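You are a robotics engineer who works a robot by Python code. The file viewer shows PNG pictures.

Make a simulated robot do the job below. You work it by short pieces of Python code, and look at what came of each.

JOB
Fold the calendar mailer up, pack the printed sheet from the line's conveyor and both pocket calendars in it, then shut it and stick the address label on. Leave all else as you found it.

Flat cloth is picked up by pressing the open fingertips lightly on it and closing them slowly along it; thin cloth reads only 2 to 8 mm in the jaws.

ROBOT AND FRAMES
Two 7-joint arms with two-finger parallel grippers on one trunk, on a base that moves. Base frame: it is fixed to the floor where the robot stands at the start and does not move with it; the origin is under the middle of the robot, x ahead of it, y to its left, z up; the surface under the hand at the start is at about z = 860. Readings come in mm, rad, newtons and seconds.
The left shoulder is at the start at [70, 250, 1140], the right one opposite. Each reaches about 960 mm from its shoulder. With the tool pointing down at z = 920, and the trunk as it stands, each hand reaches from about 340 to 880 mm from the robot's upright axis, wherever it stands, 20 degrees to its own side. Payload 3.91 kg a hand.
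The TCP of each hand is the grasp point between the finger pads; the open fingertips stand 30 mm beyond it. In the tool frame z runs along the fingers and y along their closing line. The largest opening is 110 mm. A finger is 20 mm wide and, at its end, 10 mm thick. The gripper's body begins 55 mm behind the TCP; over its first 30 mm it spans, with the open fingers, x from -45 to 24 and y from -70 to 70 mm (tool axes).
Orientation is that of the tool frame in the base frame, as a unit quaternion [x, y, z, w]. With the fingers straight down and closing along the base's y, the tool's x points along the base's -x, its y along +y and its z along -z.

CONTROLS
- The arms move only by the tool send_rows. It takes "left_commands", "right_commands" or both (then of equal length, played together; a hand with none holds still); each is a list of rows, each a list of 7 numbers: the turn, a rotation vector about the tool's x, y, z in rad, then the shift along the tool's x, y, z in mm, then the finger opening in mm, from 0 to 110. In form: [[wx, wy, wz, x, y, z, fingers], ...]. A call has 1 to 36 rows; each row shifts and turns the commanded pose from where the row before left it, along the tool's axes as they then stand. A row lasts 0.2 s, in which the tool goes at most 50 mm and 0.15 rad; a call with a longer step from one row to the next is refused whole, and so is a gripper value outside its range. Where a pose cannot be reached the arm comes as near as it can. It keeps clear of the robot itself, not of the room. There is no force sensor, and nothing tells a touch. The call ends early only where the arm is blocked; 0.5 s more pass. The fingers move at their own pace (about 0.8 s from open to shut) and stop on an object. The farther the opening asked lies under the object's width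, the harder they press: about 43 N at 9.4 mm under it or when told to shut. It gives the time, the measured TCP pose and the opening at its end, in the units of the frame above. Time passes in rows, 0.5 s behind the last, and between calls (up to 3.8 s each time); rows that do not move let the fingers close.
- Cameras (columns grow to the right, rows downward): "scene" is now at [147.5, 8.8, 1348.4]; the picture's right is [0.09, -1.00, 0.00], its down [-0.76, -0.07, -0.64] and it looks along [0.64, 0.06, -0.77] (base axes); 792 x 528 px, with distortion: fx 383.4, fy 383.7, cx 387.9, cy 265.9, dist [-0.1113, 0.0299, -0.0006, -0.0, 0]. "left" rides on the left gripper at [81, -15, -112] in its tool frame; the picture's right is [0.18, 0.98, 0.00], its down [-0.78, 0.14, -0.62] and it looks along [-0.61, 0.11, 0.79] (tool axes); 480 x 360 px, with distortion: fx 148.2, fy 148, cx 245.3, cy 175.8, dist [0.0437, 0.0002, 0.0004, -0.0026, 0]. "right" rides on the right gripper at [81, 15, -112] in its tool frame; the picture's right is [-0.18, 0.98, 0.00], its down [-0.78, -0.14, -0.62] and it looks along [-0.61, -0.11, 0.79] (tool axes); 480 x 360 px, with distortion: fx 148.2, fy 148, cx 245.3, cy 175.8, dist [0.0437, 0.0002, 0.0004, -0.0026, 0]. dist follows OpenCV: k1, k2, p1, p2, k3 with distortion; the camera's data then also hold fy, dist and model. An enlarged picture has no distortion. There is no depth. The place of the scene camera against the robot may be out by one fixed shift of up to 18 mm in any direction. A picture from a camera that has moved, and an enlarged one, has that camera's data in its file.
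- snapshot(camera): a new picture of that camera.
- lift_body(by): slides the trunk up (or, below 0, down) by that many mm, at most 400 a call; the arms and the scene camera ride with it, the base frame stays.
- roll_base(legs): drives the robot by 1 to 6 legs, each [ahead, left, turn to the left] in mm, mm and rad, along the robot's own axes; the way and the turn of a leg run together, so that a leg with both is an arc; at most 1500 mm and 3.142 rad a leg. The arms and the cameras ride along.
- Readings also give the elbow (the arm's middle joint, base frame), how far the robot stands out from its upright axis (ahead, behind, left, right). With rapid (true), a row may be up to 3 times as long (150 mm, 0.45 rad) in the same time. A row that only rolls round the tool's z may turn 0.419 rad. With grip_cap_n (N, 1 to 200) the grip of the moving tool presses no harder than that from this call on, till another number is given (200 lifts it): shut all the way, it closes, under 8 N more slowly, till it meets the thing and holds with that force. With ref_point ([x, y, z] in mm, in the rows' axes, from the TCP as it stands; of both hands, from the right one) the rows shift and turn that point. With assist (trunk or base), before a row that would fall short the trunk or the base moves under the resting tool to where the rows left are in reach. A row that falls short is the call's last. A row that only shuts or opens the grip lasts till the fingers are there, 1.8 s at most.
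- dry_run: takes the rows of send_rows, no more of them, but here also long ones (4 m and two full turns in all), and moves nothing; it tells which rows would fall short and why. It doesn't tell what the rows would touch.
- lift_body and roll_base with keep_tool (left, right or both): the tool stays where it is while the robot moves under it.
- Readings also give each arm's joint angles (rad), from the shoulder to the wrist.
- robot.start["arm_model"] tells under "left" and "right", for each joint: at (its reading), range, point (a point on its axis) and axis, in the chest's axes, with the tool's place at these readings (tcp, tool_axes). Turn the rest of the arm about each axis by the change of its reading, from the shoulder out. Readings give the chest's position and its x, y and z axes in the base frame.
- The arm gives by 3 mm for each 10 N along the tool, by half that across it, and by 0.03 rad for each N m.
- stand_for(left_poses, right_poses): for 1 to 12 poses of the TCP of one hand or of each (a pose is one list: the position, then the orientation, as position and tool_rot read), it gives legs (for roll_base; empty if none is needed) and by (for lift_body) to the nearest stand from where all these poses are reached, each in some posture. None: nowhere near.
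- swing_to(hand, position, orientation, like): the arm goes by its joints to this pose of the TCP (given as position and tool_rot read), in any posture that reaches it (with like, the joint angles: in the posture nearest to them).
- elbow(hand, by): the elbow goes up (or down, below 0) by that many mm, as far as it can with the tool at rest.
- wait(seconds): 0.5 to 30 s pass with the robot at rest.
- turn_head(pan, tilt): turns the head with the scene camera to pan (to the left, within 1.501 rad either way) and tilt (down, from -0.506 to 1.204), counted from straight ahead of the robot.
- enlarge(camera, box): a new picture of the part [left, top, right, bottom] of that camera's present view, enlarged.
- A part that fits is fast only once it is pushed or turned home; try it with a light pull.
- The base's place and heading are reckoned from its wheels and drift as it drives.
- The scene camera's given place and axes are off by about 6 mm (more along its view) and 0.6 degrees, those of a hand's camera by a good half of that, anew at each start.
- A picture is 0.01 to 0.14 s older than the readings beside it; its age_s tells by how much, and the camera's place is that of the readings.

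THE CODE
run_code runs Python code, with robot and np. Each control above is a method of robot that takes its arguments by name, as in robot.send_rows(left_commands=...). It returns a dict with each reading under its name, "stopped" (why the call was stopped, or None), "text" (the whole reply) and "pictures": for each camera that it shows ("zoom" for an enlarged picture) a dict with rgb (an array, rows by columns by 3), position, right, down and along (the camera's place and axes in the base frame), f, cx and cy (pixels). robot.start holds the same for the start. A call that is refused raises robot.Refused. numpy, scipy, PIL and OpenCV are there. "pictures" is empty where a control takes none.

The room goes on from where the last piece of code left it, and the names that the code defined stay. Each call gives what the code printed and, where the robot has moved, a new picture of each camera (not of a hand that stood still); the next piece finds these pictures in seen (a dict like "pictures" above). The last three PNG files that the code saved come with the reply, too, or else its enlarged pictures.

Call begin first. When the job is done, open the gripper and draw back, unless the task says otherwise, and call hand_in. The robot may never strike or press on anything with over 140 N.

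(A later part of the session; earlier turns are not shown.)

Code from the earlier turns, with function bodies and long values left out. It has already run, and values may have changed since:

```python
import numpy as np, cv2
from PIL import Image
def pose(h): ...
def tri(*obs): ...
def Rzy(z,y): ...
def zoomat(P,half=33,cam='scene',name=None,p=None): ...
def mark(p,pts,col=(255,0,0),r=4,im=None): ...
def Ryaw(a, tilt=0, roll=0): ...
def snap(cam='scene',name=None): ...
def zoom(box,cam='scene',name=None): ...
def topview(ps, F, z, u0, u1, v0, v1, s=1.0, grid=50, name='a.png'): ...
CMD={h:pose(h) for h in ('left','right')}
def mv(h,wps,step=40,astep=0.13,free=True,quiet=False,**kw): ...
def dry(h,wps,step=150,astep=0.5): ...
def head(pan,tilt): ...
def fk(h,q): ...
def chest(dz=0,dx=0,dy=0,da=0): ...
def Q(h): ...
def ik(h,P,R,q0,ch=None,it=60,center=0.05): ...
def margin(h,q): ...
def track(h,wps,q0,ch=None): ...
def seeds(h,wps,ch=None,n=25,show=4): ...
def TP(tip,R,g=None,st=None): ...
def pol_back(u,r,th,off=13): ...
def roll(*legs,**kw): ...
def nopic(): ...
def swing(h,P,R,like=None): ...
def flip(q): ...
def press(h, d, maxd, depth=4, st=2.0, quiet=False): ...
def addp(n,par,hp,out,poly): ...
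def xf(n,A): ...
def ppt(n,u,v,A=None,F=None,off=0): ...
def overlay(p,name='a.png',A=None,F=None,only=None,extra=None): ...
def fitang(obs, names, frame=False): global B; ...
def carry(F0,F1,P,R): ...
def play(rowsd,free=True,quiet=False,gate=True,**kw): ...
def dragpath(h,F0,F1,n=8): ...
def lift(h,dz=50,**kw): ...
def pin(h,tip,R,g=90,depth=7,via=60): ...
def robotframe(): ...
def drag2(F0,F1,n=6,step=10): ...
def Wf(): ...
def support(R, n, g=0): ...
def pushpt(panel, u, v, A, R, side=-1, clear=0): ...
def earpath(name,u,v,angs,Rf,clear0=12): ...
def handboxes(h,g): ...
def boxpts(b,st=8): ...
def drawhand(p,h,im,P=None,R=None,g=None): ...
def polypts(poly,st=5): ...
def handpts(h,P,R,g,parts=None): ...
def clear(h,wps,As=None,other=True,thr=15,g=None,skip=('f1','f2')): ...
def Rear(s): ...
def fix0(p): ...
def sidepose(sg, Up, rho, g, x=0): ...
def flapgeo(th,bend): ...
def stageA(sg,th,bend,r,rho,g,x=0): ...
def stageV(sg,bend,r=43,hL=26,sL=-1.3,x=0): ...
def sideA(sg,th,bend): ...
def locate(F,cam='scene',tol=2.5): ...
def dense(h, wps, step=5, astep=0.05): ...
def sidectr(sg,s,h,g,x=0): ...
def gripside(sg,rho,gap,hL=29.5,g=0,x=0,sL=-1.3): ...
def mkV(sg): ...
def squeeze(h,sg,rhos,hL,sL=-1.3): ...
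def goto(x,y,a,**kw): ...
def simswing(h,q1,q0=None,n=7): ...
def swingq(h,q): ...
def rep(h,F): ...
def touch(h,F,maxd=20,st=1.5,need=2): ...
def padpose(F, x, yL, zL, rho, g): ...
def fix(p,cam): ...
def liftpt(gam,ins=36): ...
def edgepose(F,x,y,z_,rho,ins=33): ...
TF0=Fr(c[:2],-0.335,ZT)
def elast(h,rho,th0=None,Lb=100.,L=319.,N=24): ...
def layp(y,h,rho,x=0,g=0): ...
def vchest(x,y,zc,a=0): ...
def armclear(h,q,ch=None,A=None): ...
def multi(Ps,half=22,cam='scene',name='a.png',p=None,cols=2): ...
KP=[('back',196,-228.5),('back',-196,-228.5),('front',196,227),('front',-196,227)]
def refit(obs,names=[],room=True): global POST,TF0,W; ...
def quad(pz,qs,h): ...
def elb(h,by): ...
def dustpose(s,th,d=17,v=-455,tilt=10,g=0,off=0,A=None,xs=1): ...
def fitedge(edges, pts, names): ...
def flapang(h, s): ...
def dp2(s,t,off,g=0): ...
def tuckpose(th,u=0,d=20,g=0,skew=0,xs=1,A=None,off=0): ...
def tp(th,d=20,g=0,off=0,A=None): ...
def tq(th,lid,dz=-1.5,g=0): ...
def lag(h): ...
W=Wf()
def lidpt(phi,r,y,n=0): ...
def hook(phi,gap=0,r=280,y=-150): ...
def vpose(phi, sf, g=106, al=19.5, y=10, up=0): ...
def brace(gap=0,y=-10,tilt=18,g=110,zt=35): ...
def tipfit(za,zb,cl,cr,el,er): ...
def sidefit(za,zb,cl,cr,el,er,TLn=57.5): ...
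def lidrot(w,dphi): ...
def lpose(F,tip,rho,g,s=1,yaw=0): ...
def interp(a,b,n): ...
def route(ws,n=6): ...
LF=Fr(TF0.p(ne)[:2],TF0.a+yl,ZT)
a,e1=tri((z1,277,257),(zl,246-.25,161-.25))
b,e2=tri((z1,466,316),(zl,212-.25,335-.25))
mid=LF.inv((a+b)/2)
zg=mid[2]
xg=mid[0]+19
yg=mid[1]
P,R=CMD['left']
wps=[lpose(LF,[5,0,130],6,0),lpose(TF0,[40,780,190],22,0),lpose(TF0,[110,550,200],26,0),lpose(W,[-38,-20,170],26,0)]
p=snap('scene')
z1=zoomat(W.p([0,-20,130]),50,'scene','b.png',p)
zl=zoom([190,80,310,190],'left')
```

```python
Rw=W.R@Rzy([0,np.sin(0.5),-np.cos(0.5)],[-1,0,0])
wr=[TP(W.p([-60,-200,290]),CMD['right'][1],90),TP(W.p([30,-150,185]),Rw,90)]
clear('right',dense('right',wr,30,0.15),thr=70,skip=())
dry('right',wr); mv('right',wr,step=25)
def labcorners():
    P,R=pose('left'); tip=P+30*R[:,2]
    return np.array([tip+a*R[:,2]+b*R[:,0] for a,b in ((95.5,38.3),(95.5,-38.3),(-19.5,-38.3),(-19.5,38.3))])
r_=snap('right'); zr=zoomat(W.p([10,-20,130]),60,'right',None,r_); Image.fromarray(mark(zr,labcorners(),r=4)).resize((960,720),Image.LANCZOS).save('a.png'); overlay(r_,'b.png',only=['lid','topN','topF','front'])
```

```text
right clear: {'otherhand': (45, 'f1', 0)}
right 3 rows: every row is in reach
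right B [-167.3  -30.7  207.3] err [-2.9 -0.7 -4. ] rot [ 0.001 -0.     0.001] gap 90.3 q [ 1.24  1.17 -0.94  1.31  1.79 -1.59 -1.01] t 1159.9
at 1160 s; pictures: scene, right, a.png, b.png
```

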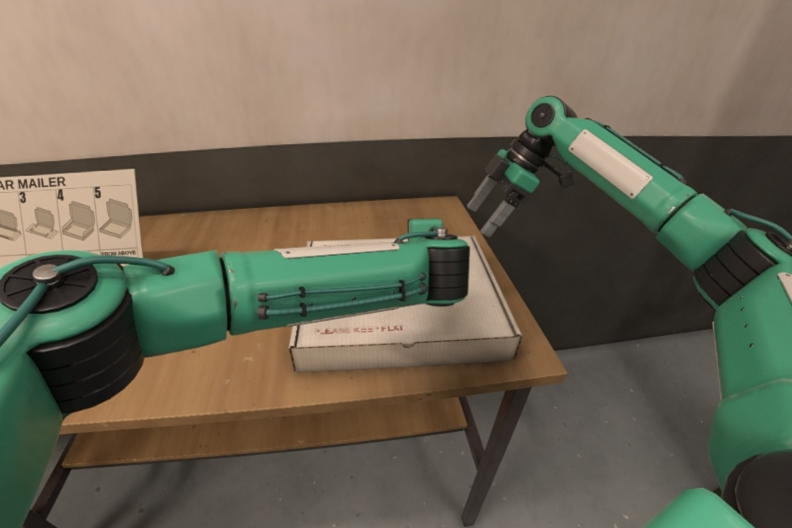

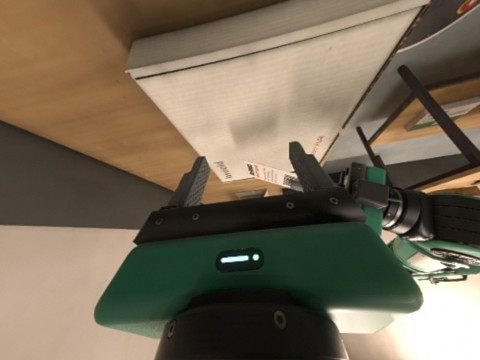

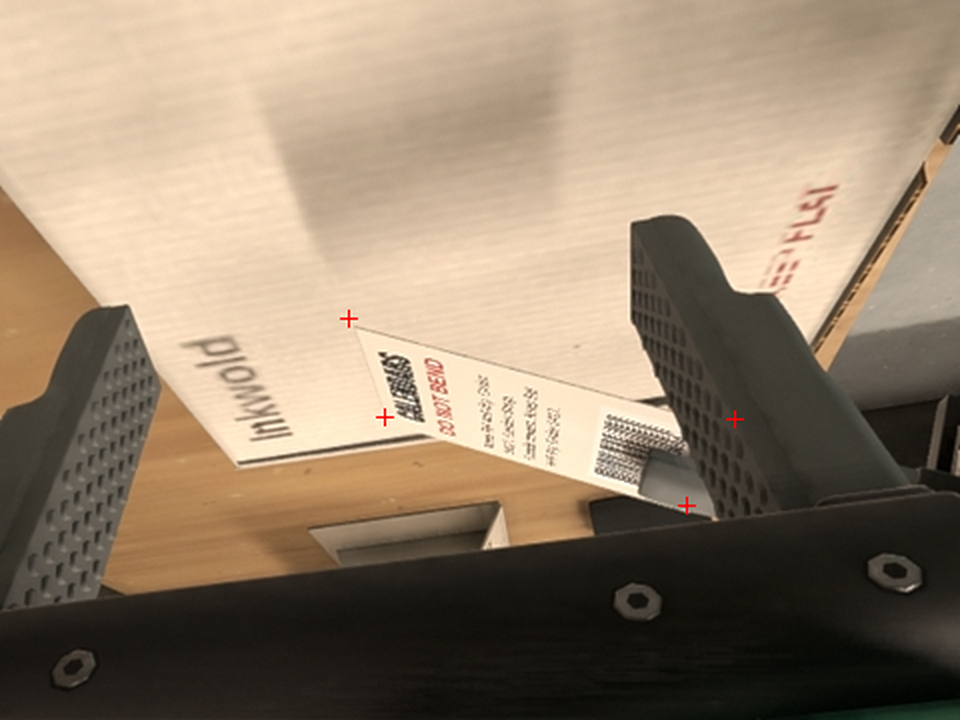

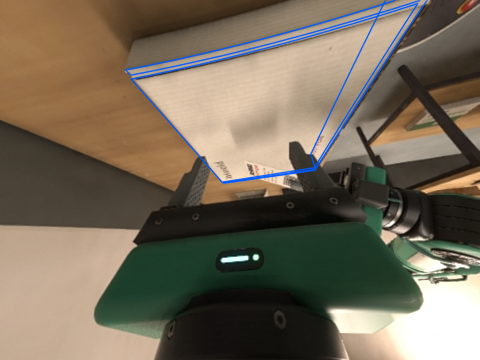

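```python
FX,FY,FZ=58.0,-19.5,65.3
def layl(beta,rho,g,back=0,dz=0,ins=19.5):
    b=np.radians(beta); r_=np.radians(rho); E=np.array([FX-115*np.cos(b),FY,FZ+115*np.sin(b)])
    zt=np.array([np.cos(r_),0,-np.sin(r_)]); up=np.array([np.sin(r_),0,np.cos(r_)])
    return lpose(W,E+ins*zt+up*g/2+[-back,0,dz],rho,g)
seq=[layl(27,27,0),layl(27,27,36),layl(22,36,40),layl(17,46,40),layl(12.5,55,40),layl(11.5,57,40),layl(11.5,57,40,back=22),layl(11.5,57,40,back=40,dz=50)]
for w in seq:
    X,N=handpts('left',w[0],w[1],w[2]); Y=W.inv(X); m_=(abs(Y[:,0])<170)&(abs(Y[:,1])<205); zl_=63+(Y[:,0]+57)*0.0145; k=np.argmin(np.where(m_,Y[:,2]-zl_,1e3)); print(round(Y[k,2]-zl_[k],1),N[k],Y[k].round(0))
clear('left',seq,thr=40,skip=())
dry('left',seq)
mv('left',[layl(27,27,0,dz=25),layl(27,27,0,dz=4)],step=8); rep('left',W)
r_=snap('right'); zr=zoomat(W.p([10,-20,80]),50,'right',None,r_); Image.fromarray(mark(zr,labcorners(),r=4)).resize((960,720),Image.LANCZOS).save('a.png')
zl=zoom([170,70,310,190],'left'); Image.fromarray(zl['rgb']).resize((960,720),Image.LANCZOS).save('b.png')
```

```text
23.0 body [-135.  -44.   85.]
36.4 f2 [-32. -29. 100.]
25.6 f2 [-39. -29.  89.]
14.8 f2 [-46. -29.  78.]
5.4 f2 [-51. -30.  68.]
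3.4 f2 [-52. -29.  66.]
3.7 f2 [-74. -30.  66.]
53.9 f2 [-92. -29. 116.]
left clear: {'front': (33, 'body', 0), 'lid': (5, 'f2', 6), 'tuck': (33, 'body', 0)}
left 8 rows: left hand would fall short: row 4, 5, 6, 7, 8 (row 4: joint 2 at its end (1 is at the shoulder); short by 11.0 mm and 0.175 rad; no clear posture reaches the last pose from here; it does with the base -71.0 mm ahead and -71.0 to the left; it does with the tool turned by [-0.105, -0.244, 0.0] rad about the base axes; with assist the robot looks for a place from which the rows are in reach)
left B [-19.8  53.8 125.1] err [-0.3 -0.1 -1.2] rot [0.006 0.002 0.002] gap 0.1 q [ 1.53 -0.4  -1.86  1.14  0.48 -1.05  0.05] t 1161.9
left tip [-27.1 -19.8 111.3] err [ 0.  -0.1 -0.6] gap 0.1 q [ 1.53 -0.4  -1.86  1.14  0.48 -1.05  0.05]
at 1162 s; pictures: scene, left, a.png, b.png
```

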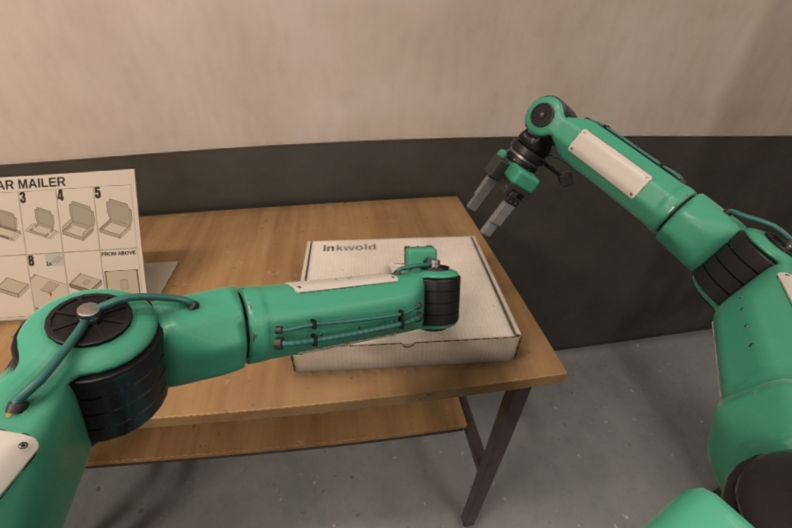

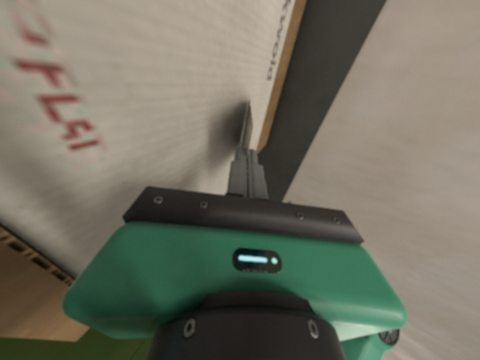

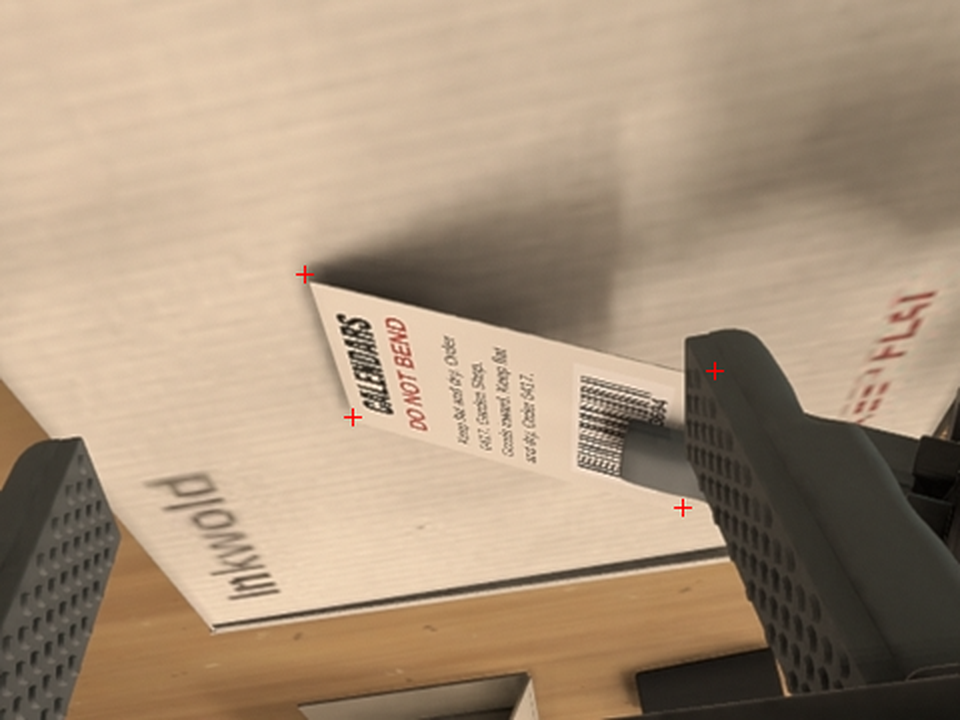

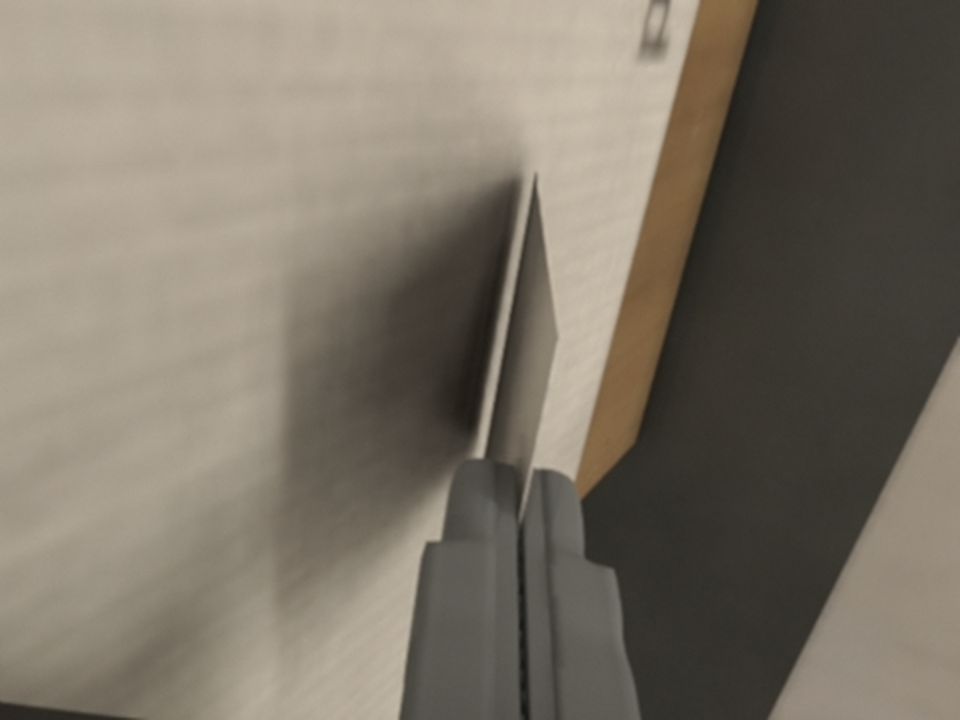

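```python
mv('left',[layl(27,27,0,dz=60)],step=12)
t=TF0.p([-470,270,0]); r=goto(t[0],t[1],TF0.a-0.03,keep_tool='both')
rep('left',W); rep('right',W)
head(0,0.66); p=snap('scene'); m=multi([ppt(*k) for k in KP],26,p=p)
```

```text
left B [-20.   53.7 181.9] err [-0.5 -0.1 -0.4] rot [-0.001  0.002  0.002] gap 0.1 q [ 1.61 -0.39 -1.78  1.18  0.55 -1.09 -0.02] t 1163.4
base [-126.3, -166.5, -0.367] None
left tip [-27.1 -21.8 170.2] err [0. 0. 0.] gap 0.1 q [ 1.7   0.39 -1.86  1.93  0.47 -1.37  0.2 ]
right tip [  31.6 -154.2  182.7] err [0. 0. 0.] gap 90.3 q [ 1.42  0.48 -1.12  1.19  1.67 -1.54 -0.84]
at 1169 s; pictures: scene, left, a.png
```

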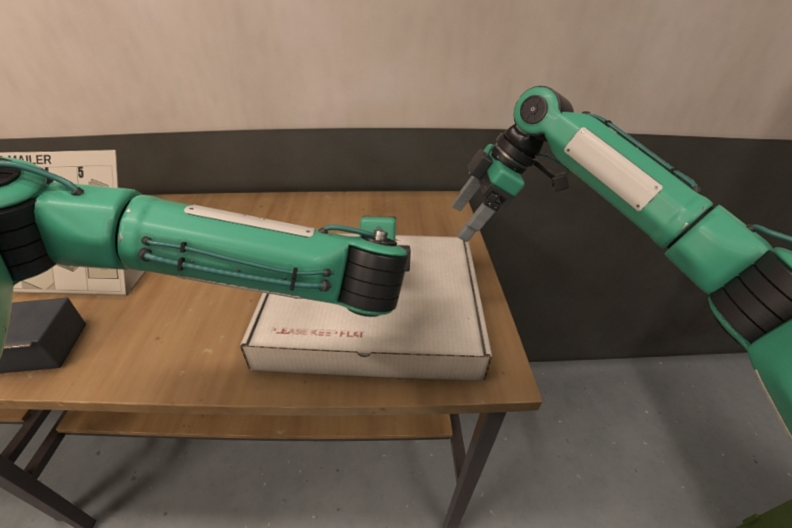

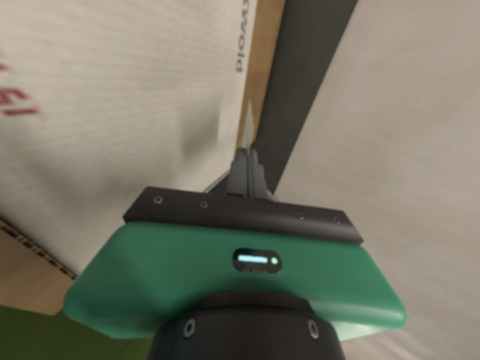

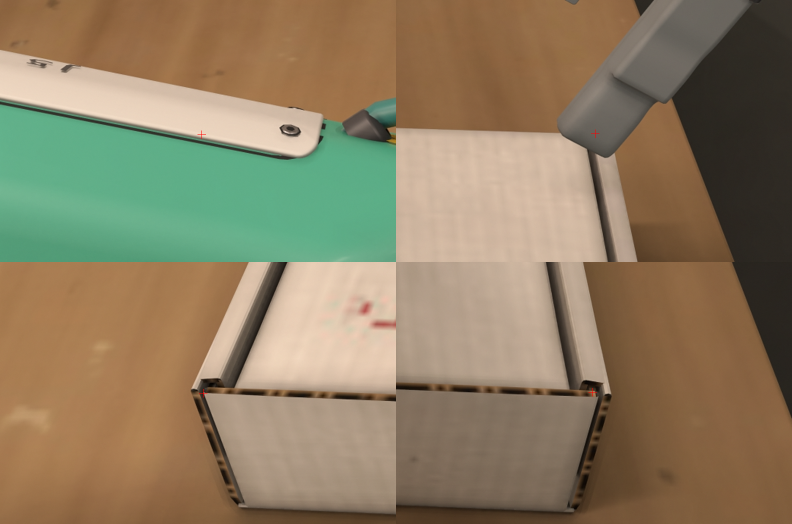

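```python
refit([m(204,390)+KP[2],m(598,394)+KP[3],m(241,506)+('front',198,165),m(573,510)+('front',-198,165)],[])
FY=-20.0
seq=[layl(27,27,0),layl(27,27,36),layl(22,36,40),layl(17,46,40),layl(12.5,55,40),layl(11.5,57,40),layl(11.5,57,40,back=22),layl(11.5,57,40,back=40,dz=50)]
dry('left',seq)
mv('left',[layl(27,27,0,dz=20),layl(27,27,0,dz=3)],step=8); mv('left',[layl(27,27,0,dz=0.5)],step=2,free=False); rep('left',W); print(W.inv(labcorners()).round(1))
r_=snap('right'); zr=zoomat(W.p([10,-20,80]),50,'right',None,r_); Image.fromarray(mark(zr,labcorners(),r=4)).resize((960,720),Image.LANCZOS).save('a.png'); overlay(r_,'c.png',only=['lid','topN','topF','front'])
zl=zoom([170,70,310,190],'left'); Image.fromarray(zl['rgb']).resize((960,720),Image.LANCZOS).save('b.png')
```

```text
frame moved [-1.9 -0.1] -0.0045
{} res [ 1.1  0.2 -0.6 -0.1  0.1  0.3 -0.7  0.3]
left 8 rows: every row is in reach
left B [-20.2  52.8 123.9] err [-0.2 -1.  -1.4] rot [-0.002  0.003 -0.001] gap 0.1 q [ 1.6   0.37 -1.91  1.89  0.34 -1.36  0.26] t 1171.2
left B [-19.9  54.6 122.1] err [ 0.1  0.7 -0.7] rot [-0.002  0.003 -0.001] gap 0.1 q [ 1.59  0.37 -1.91  1.9   0.34 -1.36  0.26] t 1171.8
left tip [-27.8 -20.  108.5] err [-0.7  0.1 -0.7] gap 0.1 q [ 1.59  0.37 -1.91  1.9   0.34 -1.36  0.26]
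[[ 57.4  18.1  65.2]
 [ 57.3 -58.5  65.4]
 [-45.2 -58.2 117.5]
 [-45.1  18.4 117.2]]
at 1172 s; pictures: scene, left, a.png, c.png, b.png
```

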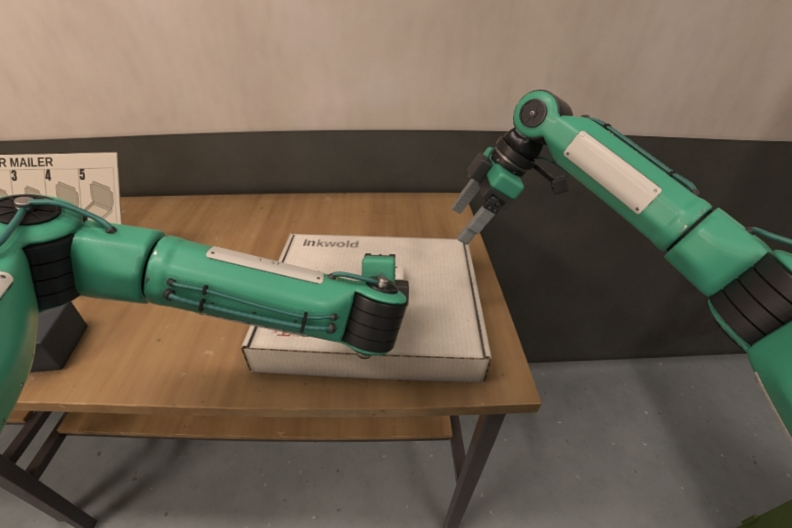

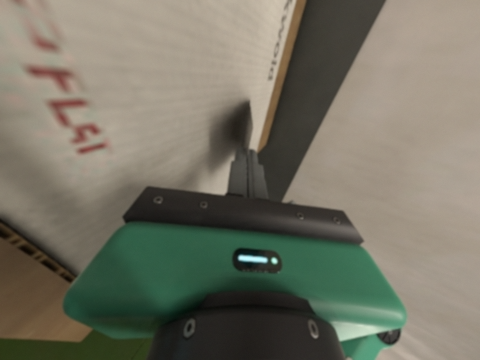

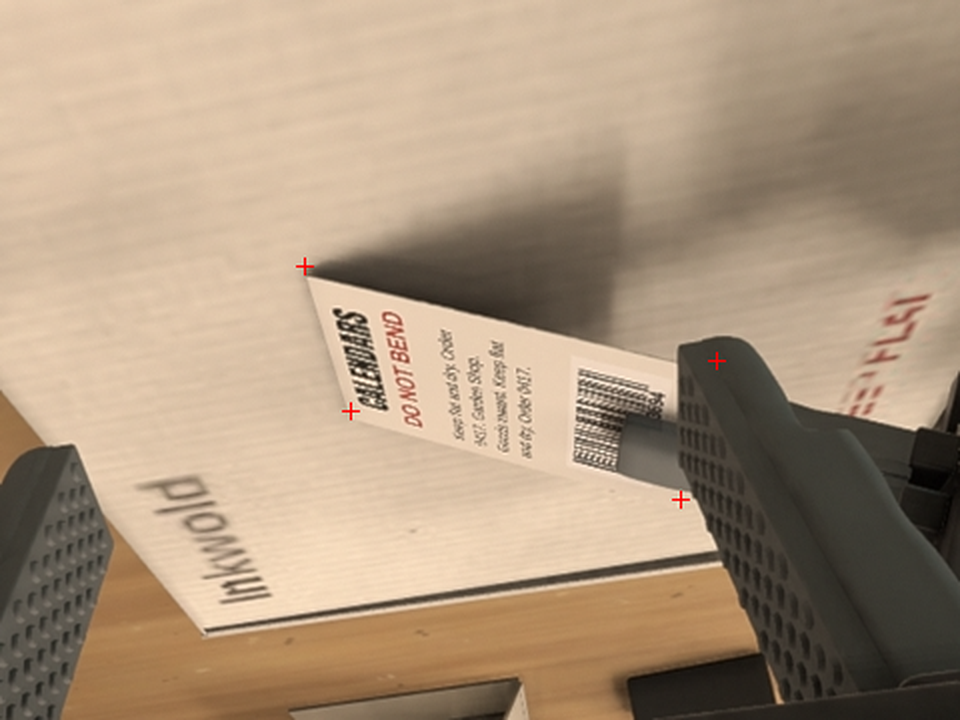

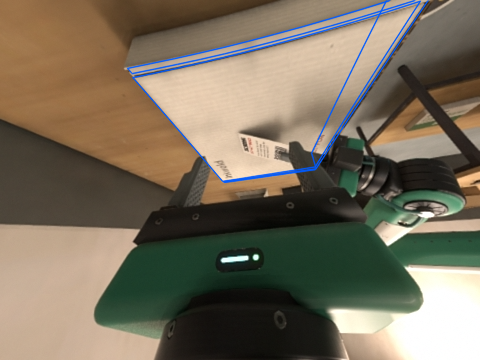

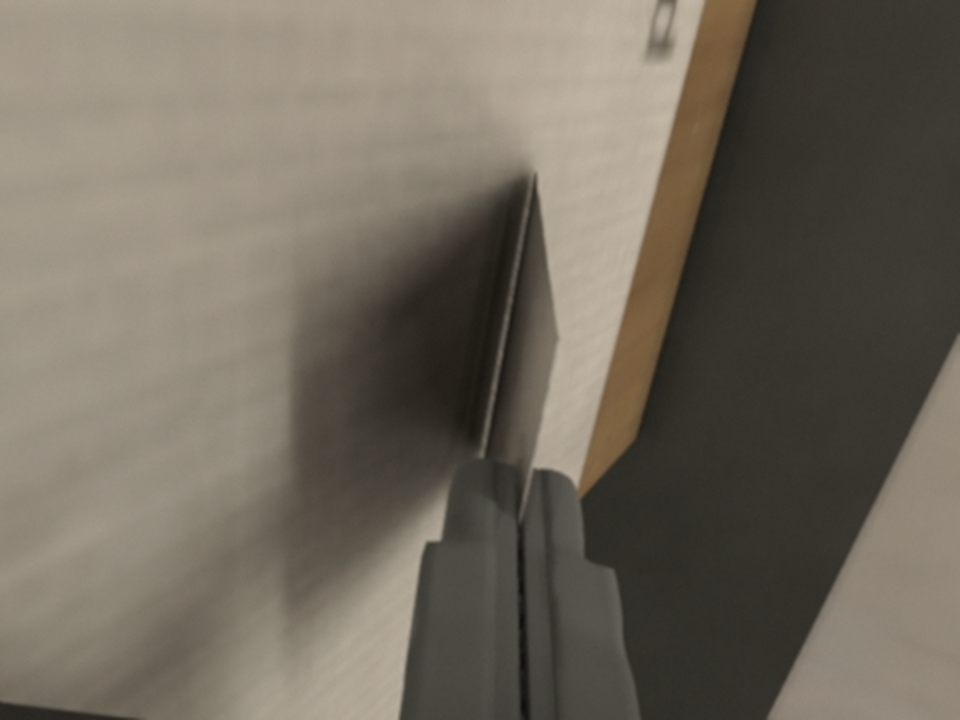

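```python
FX=59.5
mv('left',[layl(27,27,0,dz=-0.5)],step=2,free=False,quiet=True)
mv('left',[layl(27,27,g) for g in (4,7.5,11,14.5,18,21.5,25,28.5,32,36)],step=20,free=False,quiet=True)
mv('left',[layl(b,r_,36) for b,r_ in zip(np.linspace(26,18,9),np.linspace(29,44,9))],step=20,free=False); rep('left',W)
r_=snap('right'); zr=zoomat(W.p([0,-20,75]),50,'right',None,r_)
tgt=W.p(np.array([[58.5,18.3,65],[58.5,-58.3,65],[-56.5,-58.3,63.5],[-56.5,18.3,63.5]]))
Image.fromarray(mark(zr,tgt,r=4)).resize((960,720),Image.LANCZOS).save('a.png')
zl=zoom([170,70,310,190],'left'); Image.fromarray(mark(zl,tgt,r=4)).resize((960,720),Image.LANCZOS).save('b.png')
```

```text
left B [-21.4  44.8 121.6] err [-1.4 -0.1  0.5] rot [ 0.001  0.002 -0.003] gap 36.2 q [ 1.65  0.37 -1.84  1.8   0.75 -1.25  0.06] t 1177.0
left tip [-23.2 -21.5 100.7] err [ 0.1 -1.4  0.5] gap 36.2 q [ 1.65  0.37 -1.84  1.8   0.75 -1.25  0.06]
at 1177 s; pictures: scene, left, a.png, b.png
```

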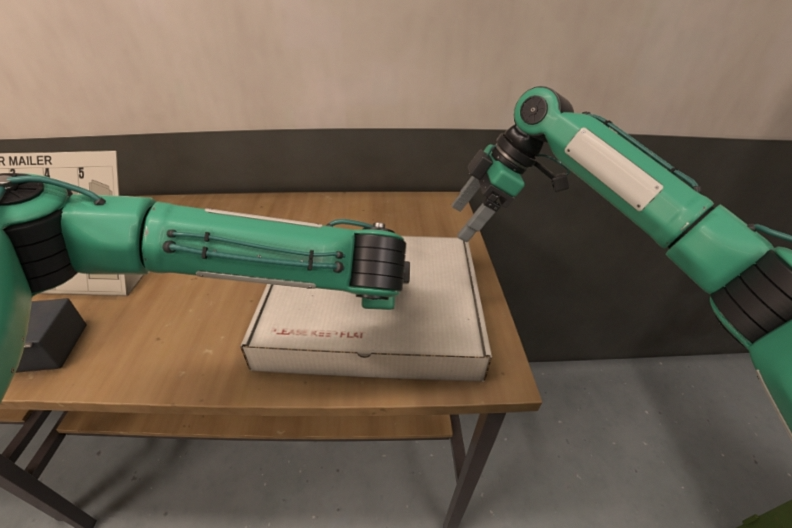

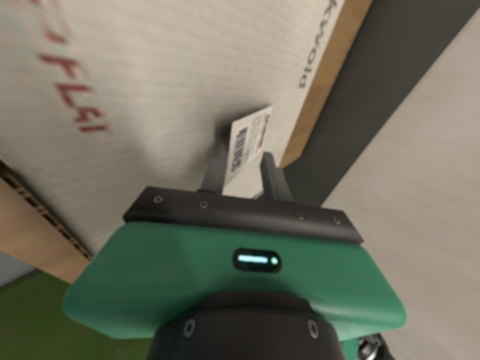

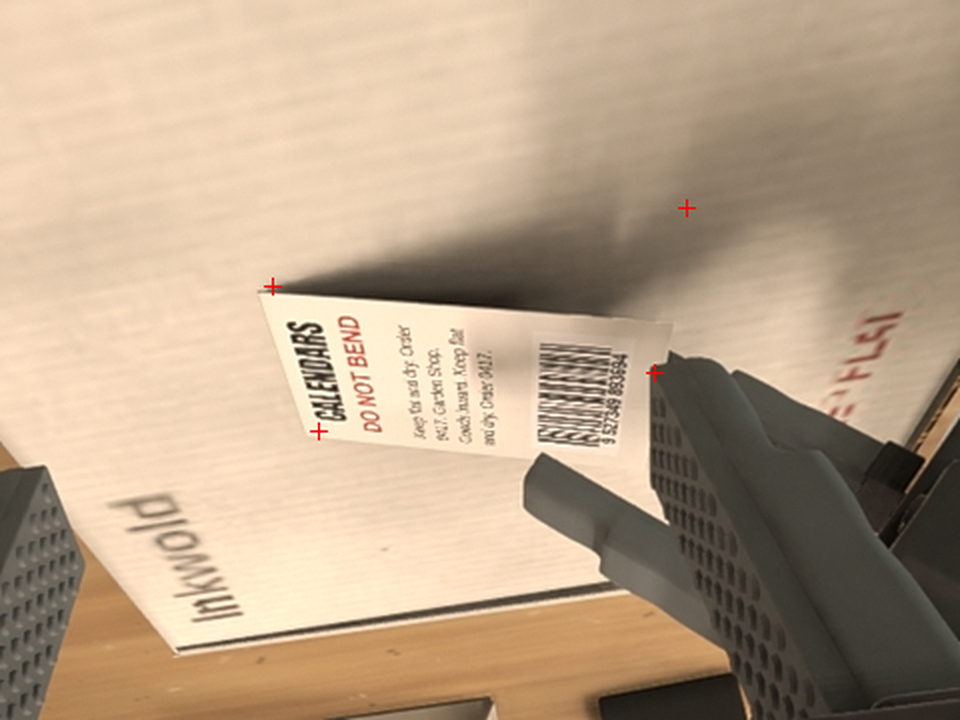

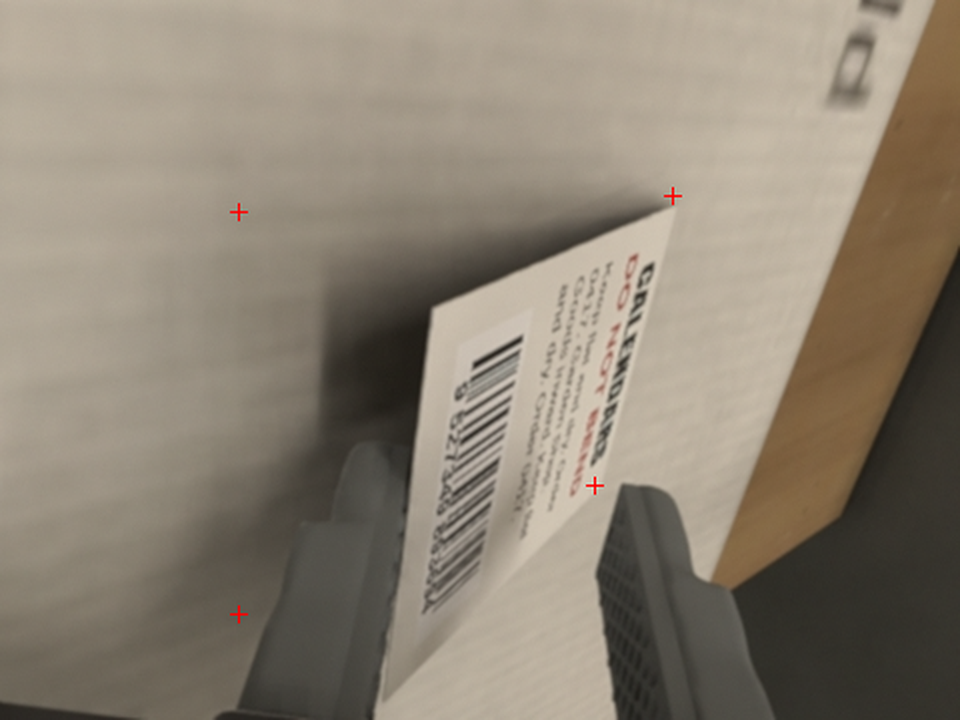

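```python
pp=[]
for k,(b,r_) in enumerate(zip(np.linspace(17.3,11.3,9),np.linspace(45.5,57,9))):
    pp.append(layl(b,r_,36,back=min(2.5,0.6*(k+1))))
mv('left',pp,step=20,free=False); rep('left',W)
zr=zoomat(W.p([0,-20,75]),50,'right'); Image.fromarray(mark(zr,tgt,r=4)).resize((960,720),Image.LANCZOS).save('c.png')
mv('left',[layl(11.3,57,36,back=20)],step=1.5,free=False); rep('left',W)
mv('left',[layl(11.3,57,36,back=40,dz=45)],step=10)
r_=snap('right'); zr=zoomat(W.p([0,-20,70]),50,'right',None,r_)
Image.fromarray(mark(zr,tgt,r=4)).resize((960,720),Image.LANCZOS).save('a.png')
zl=zoomat(W.p([0,-20,65]),55,'left'); Image.fromarray(mark(zl,tgt,r=4)).resize((960,720),Image.LANCZOS).save('b.png')
```

```text
left B [-19.7  45.4 106.1] err [ 0.3 -1.  -0.3] rot [ 0.002  0.002 -0.004] gap 36.2 q [ 1.64  0.35 -1.8   1.7   1.02 -1.24 -0.12] t 1179.1
left tip [-29.1 -19.8  80.9] err [ 1.   0.3 -0.3] gap 36.2 q [ 1.64  0.35 -1.8   1.7   1.02 -1.24 -0.12]
left B [-21.   64.  105.4] err [-1.   0.1 -1. ] rot [ 0.002  0.001 -0.002] gap 36.2 q [ 1.64  0.37 -1.8   1.76  1.   -1.27 -0.08] t 1182.0
left tip [-47.7 -21.   80.2] err [-0.1 -1.  -1. ] gap 36.2 q [ 1.64  0.37 -1.8   1.76  1.   -1.27 -0.08]
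left B [-20.7  82.6 151.7] err [-0.7 -1.3  0.3] rot [ 0.002  0.001 -0.002] gap 36.2 q [ 1.7   0.39 -1.75  1.83  1.06 -1.34 -0.07] t 1183.4
at 1183 s; pictures: scene, left, c.png, a.png, b.png
```

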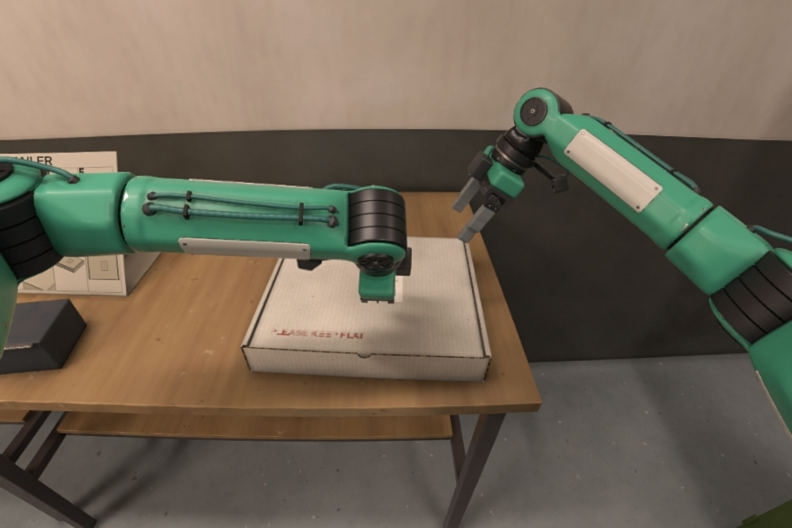

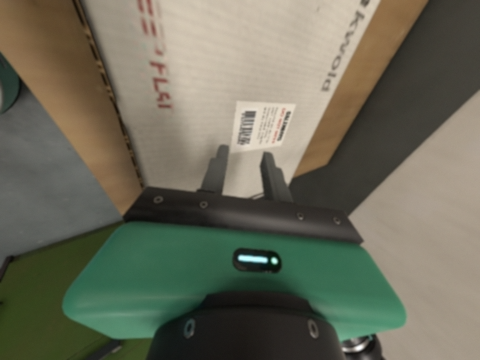

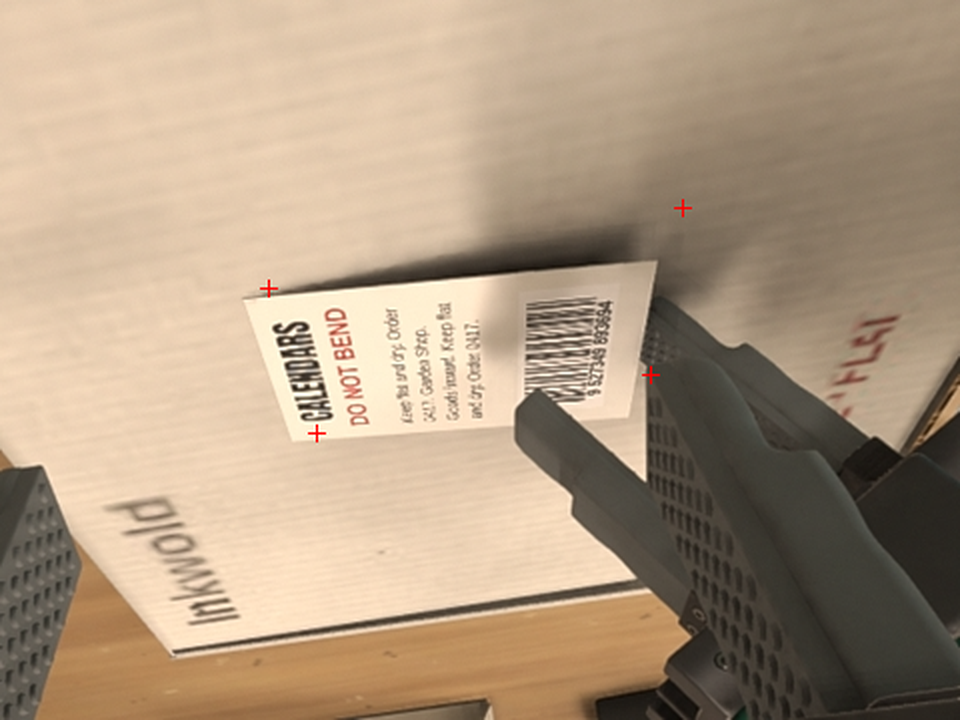

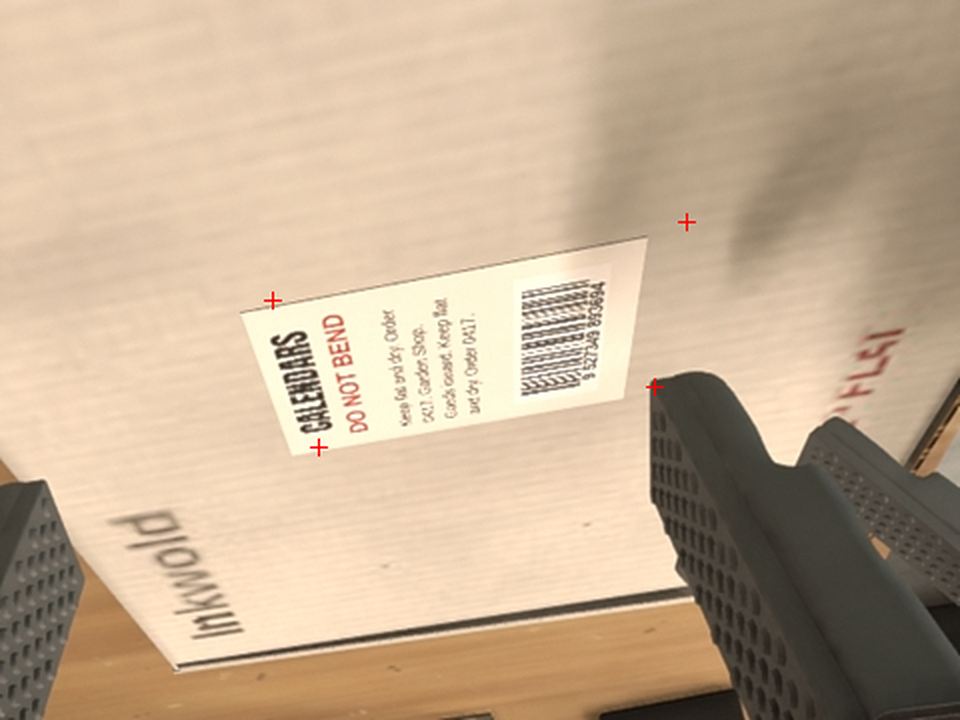

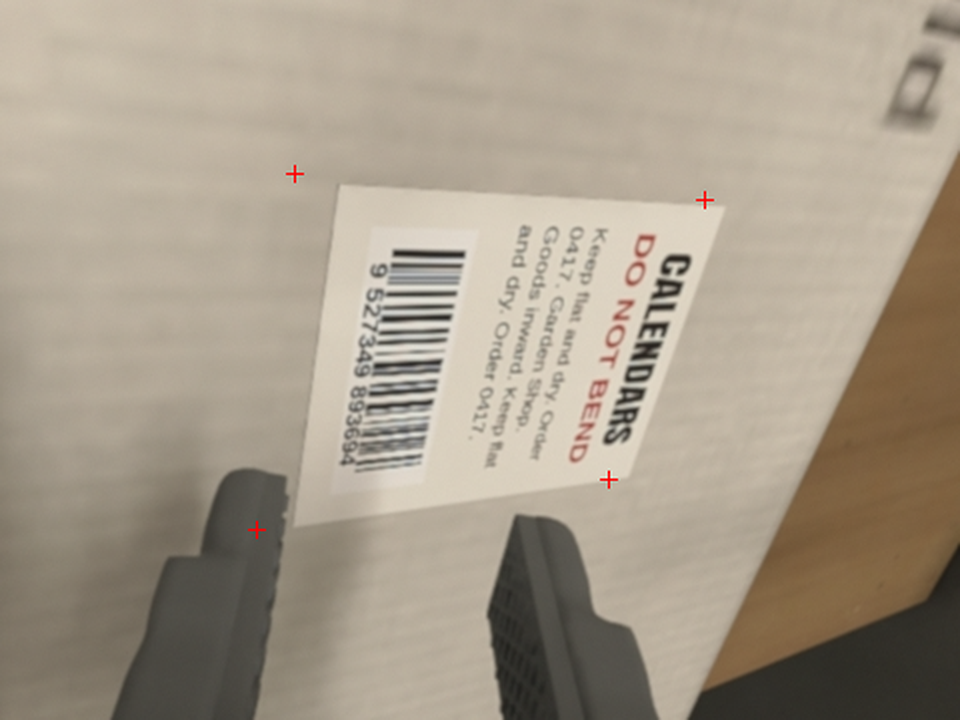

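```python
def labtop():
    z_=zoomat(W.p([10,-20,65]),50,'right'); return cv2.cvtColor(topview([z_],W,65,-80,100,-90,50,3,0,'t.png'),cv2.COLOR_RGB2GRAY)
T0=labtop(); Image.fromarray(T0).save('b.png')
tpl=T0[int((100-66)*3):int((100-38)*3),int((50-14)*3):int((50+54)*3)]
def labshift():
    T=labtop(); r=cv2.matchTemplate(T,tpl,cv2.TM_CCOEFF_NORMED); _,mx,_,loc=cv2.minMaxLoc(r)
    return round(-(loc[1]-int((100-66)*3))/3,1),round(-(loc[0]-int((50-14)*3))/3,1),round(mx,2)
Rv=W.R@Ryaw(-np.pi/2,0,0)
wps=[TP(W.p([0,-20,110]),Rv,0),TP(W.p([16,-20,70]),Rv,0)]
clear('left',dense('left',wps,20,0.15),thr=60,skip=())
mv('left',wps,step=15); rep('left',W); print(labshift())
x=16; zz=67.5
for i in range(12):
    mv('left',[TP(W.p([x,-20,zz]),Rv,0)],free=False,quiet=True); x-=1.5
    mv('left',[TP(W.p([x,-20,zz]),Rv,0)],free=False,quiet=True)
    P,R=pose('left'); sh=labshift(); print(round(x,1),zz,W.inv(P+30*R[:,2]).round(1),sh)
    if sh[0]<-0.6 or W.inv(P+30*R[:,2])[2]-zz>1.6: break
    zz-=0.5
Image.fromarray(labtop()).save('a.png')
```

```text
left clear: {'lid': (7, 'f1', 7)}
left B [-19.5 -15.9  99.1] err [ 0.5  0.1 -0.9] rot [-0.     0.    -0.005] gap 0.0 q [ 1.56  0.14 -1.66  1.02  1.6  -1.49 -0.74] t 1185.8
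left tip [ 15.9 -19.5  69.1] err [-0.1  0.2 -0.4] gap 0.0 q [ 1.56  0.14 -1.66  1.02  1.6  -1.49 -0.74]
(0.0, 0.7, 0.94)
14.5 67.5 [ 16.2 -19.3  67.6] (0.3, 0.0, 0.91)
13.0 67.0 [ 13.4 -19.8  66.1] (0.3, 0.3, 0.92)
11.5 66.5 [ 11.1 -20.1  66.7] (0.3, 0.0, 0.91)
10.0 66.0 [  9.1 -20.5  65.1] (0.3, 0.0, 0.91)
8.5 65.5 [  8.  -18.4  65.7] (0.3, 0.3, 0.92)
7.0 65.0 [  5.7 -19.   66.7] (0.3, 0.3, 0.92)
at 1192 s; pictures: scene, left, b.png, t.png, a.png
```

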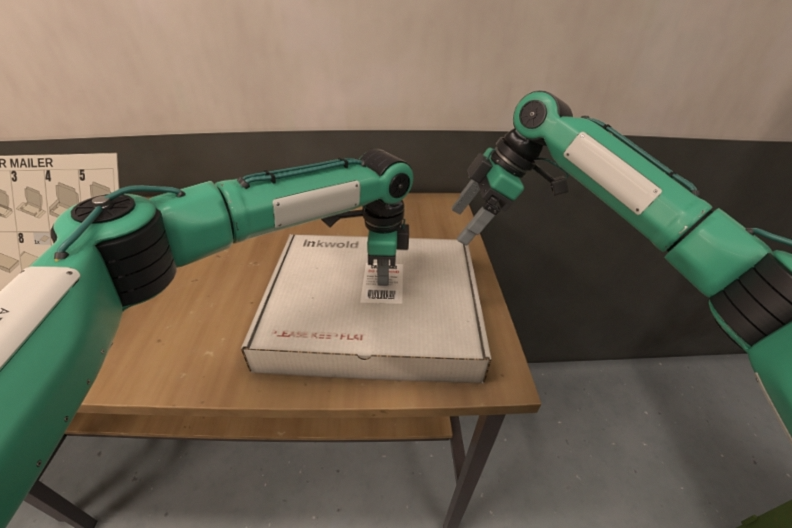

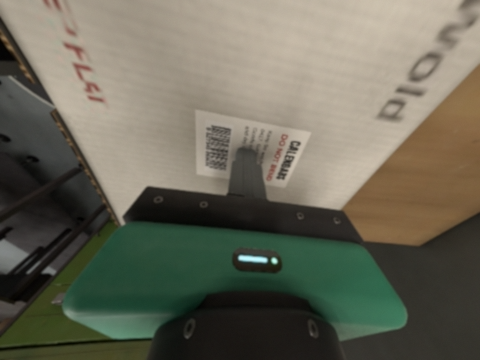

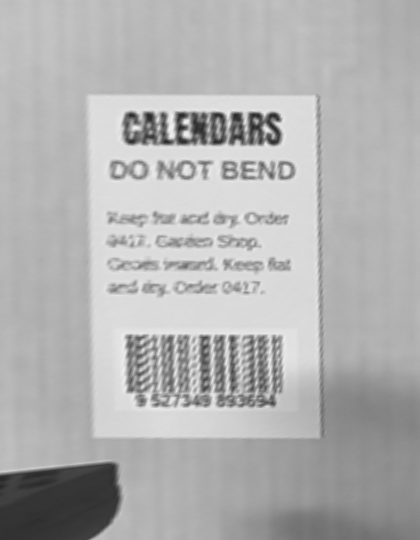

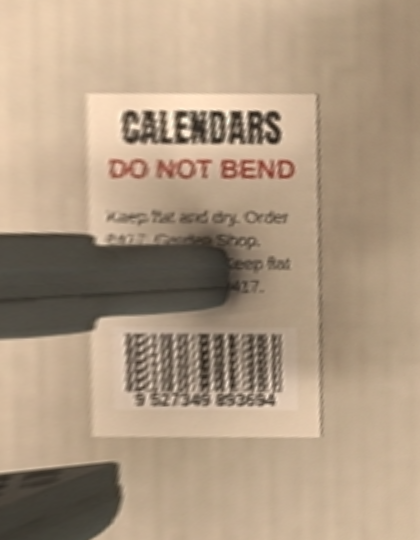

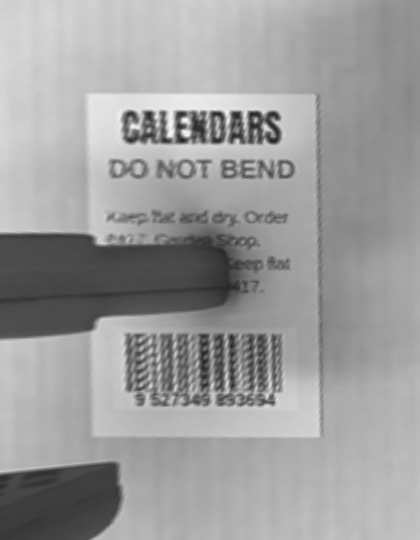

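```python
mv('left',[TP(W.p([7,-20,69]),Rv,0),TP(W.p([22,-19,69]),Rv,0),TP(W.p([21,-19,66]),Rv,0)],step=5,free=False,quiet=True)
x=21; zz=65.0
for i in range(8):
    x-=1.5
    mv('left',[TP(W.p([x,-19,zz]),Rv,0)],free=False,quiet=True)
    P,R=pose('left'); sh=labshift(); print(round(x,1),zz,W.inv(P+30*R[:,2]).round(1),sh)
    if sh[0]<-0.4: break
    zz-=0.4
Image.fromarray(labtop()).save('a.png')
```

```text
19.5 65.0 [ 17.8 -19.4  65.7] (0.3, 0.0, 0.92)
18.0 64.6 [ 16.9 -19.4  65.1] (0.3, 0.0, 0.91)
16.5 64.19999999999999 [ 14.5 -20.4  64.5] (0.3, 0.0, 0.9)
15.0 63.79999999999999 [ 12.6 -18.6  63.8] (0.3, 0.3, 0.92)
13.5 63.39999999999999 [ 13.7 -20.3  64. ] (0.3, 0.0, 0.89)
12.0 62.99999999999999 [ 12.8 -19.4  64.2] (0.3, 0.0, 0.9)
10.5 62.599999999999994 [ 11.9 -19.4  65.2] (0.3, 0.0, 0.89)
9.0 62.199999999999996 [  9.9 -19.8  64.4] (0.3, 0.0, 0.9)
at 1198 s; pictures: scene, left, t.png, a.png
```

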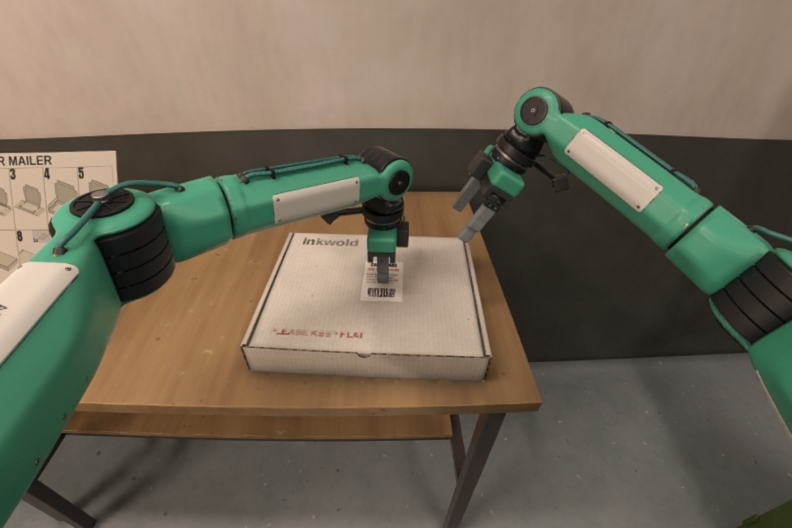

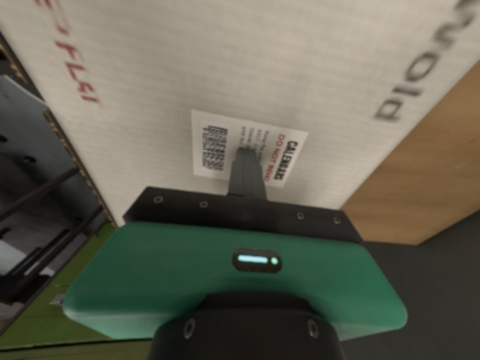

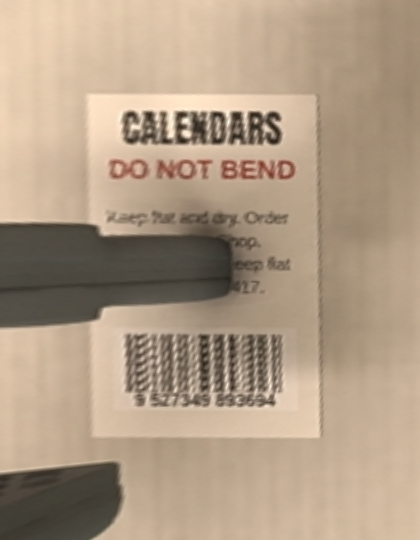

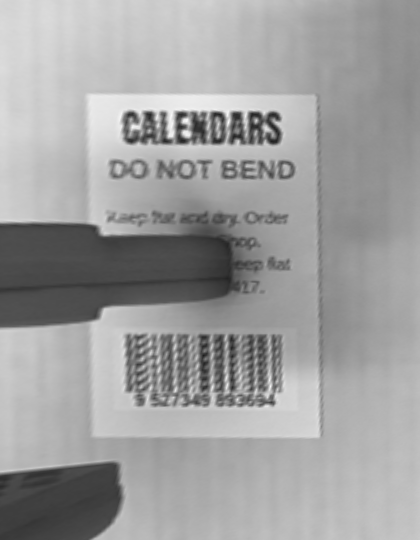

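```python
for x in (6,3,0):
    mv('left',[TP(W.p([x,-19,62.0]),Rv,0)],step=1.5,free=False,quiet=True)
    P,R=pose('left'); sh=labshift(); print(x,W.inv(P+30*R[:,2]).round(1),sh)
mv('left',[TP(W.p([0,-19,80]),Rv,0)],step=6,free=False,quiet=True); print(labshift())
Image.fromarray(labtop()).save('a.png')
z1=zoomat(W.p([10,-20,65]),30,'scene','b.png')
```

```text
6 [  6.4 -19.2  63.7] (-0.3, -0.3, 0.93)
3 [  4.  -19.   63.5] (-1.3, -0.3, 0.92)
0 [  1.  -20.3  65. ] (-2.0, -0.3, 0.92)
(-2.0, -0.3, 0.92)
at 1202 s; pictures: scene, left, t.png, a.png, b.png
```

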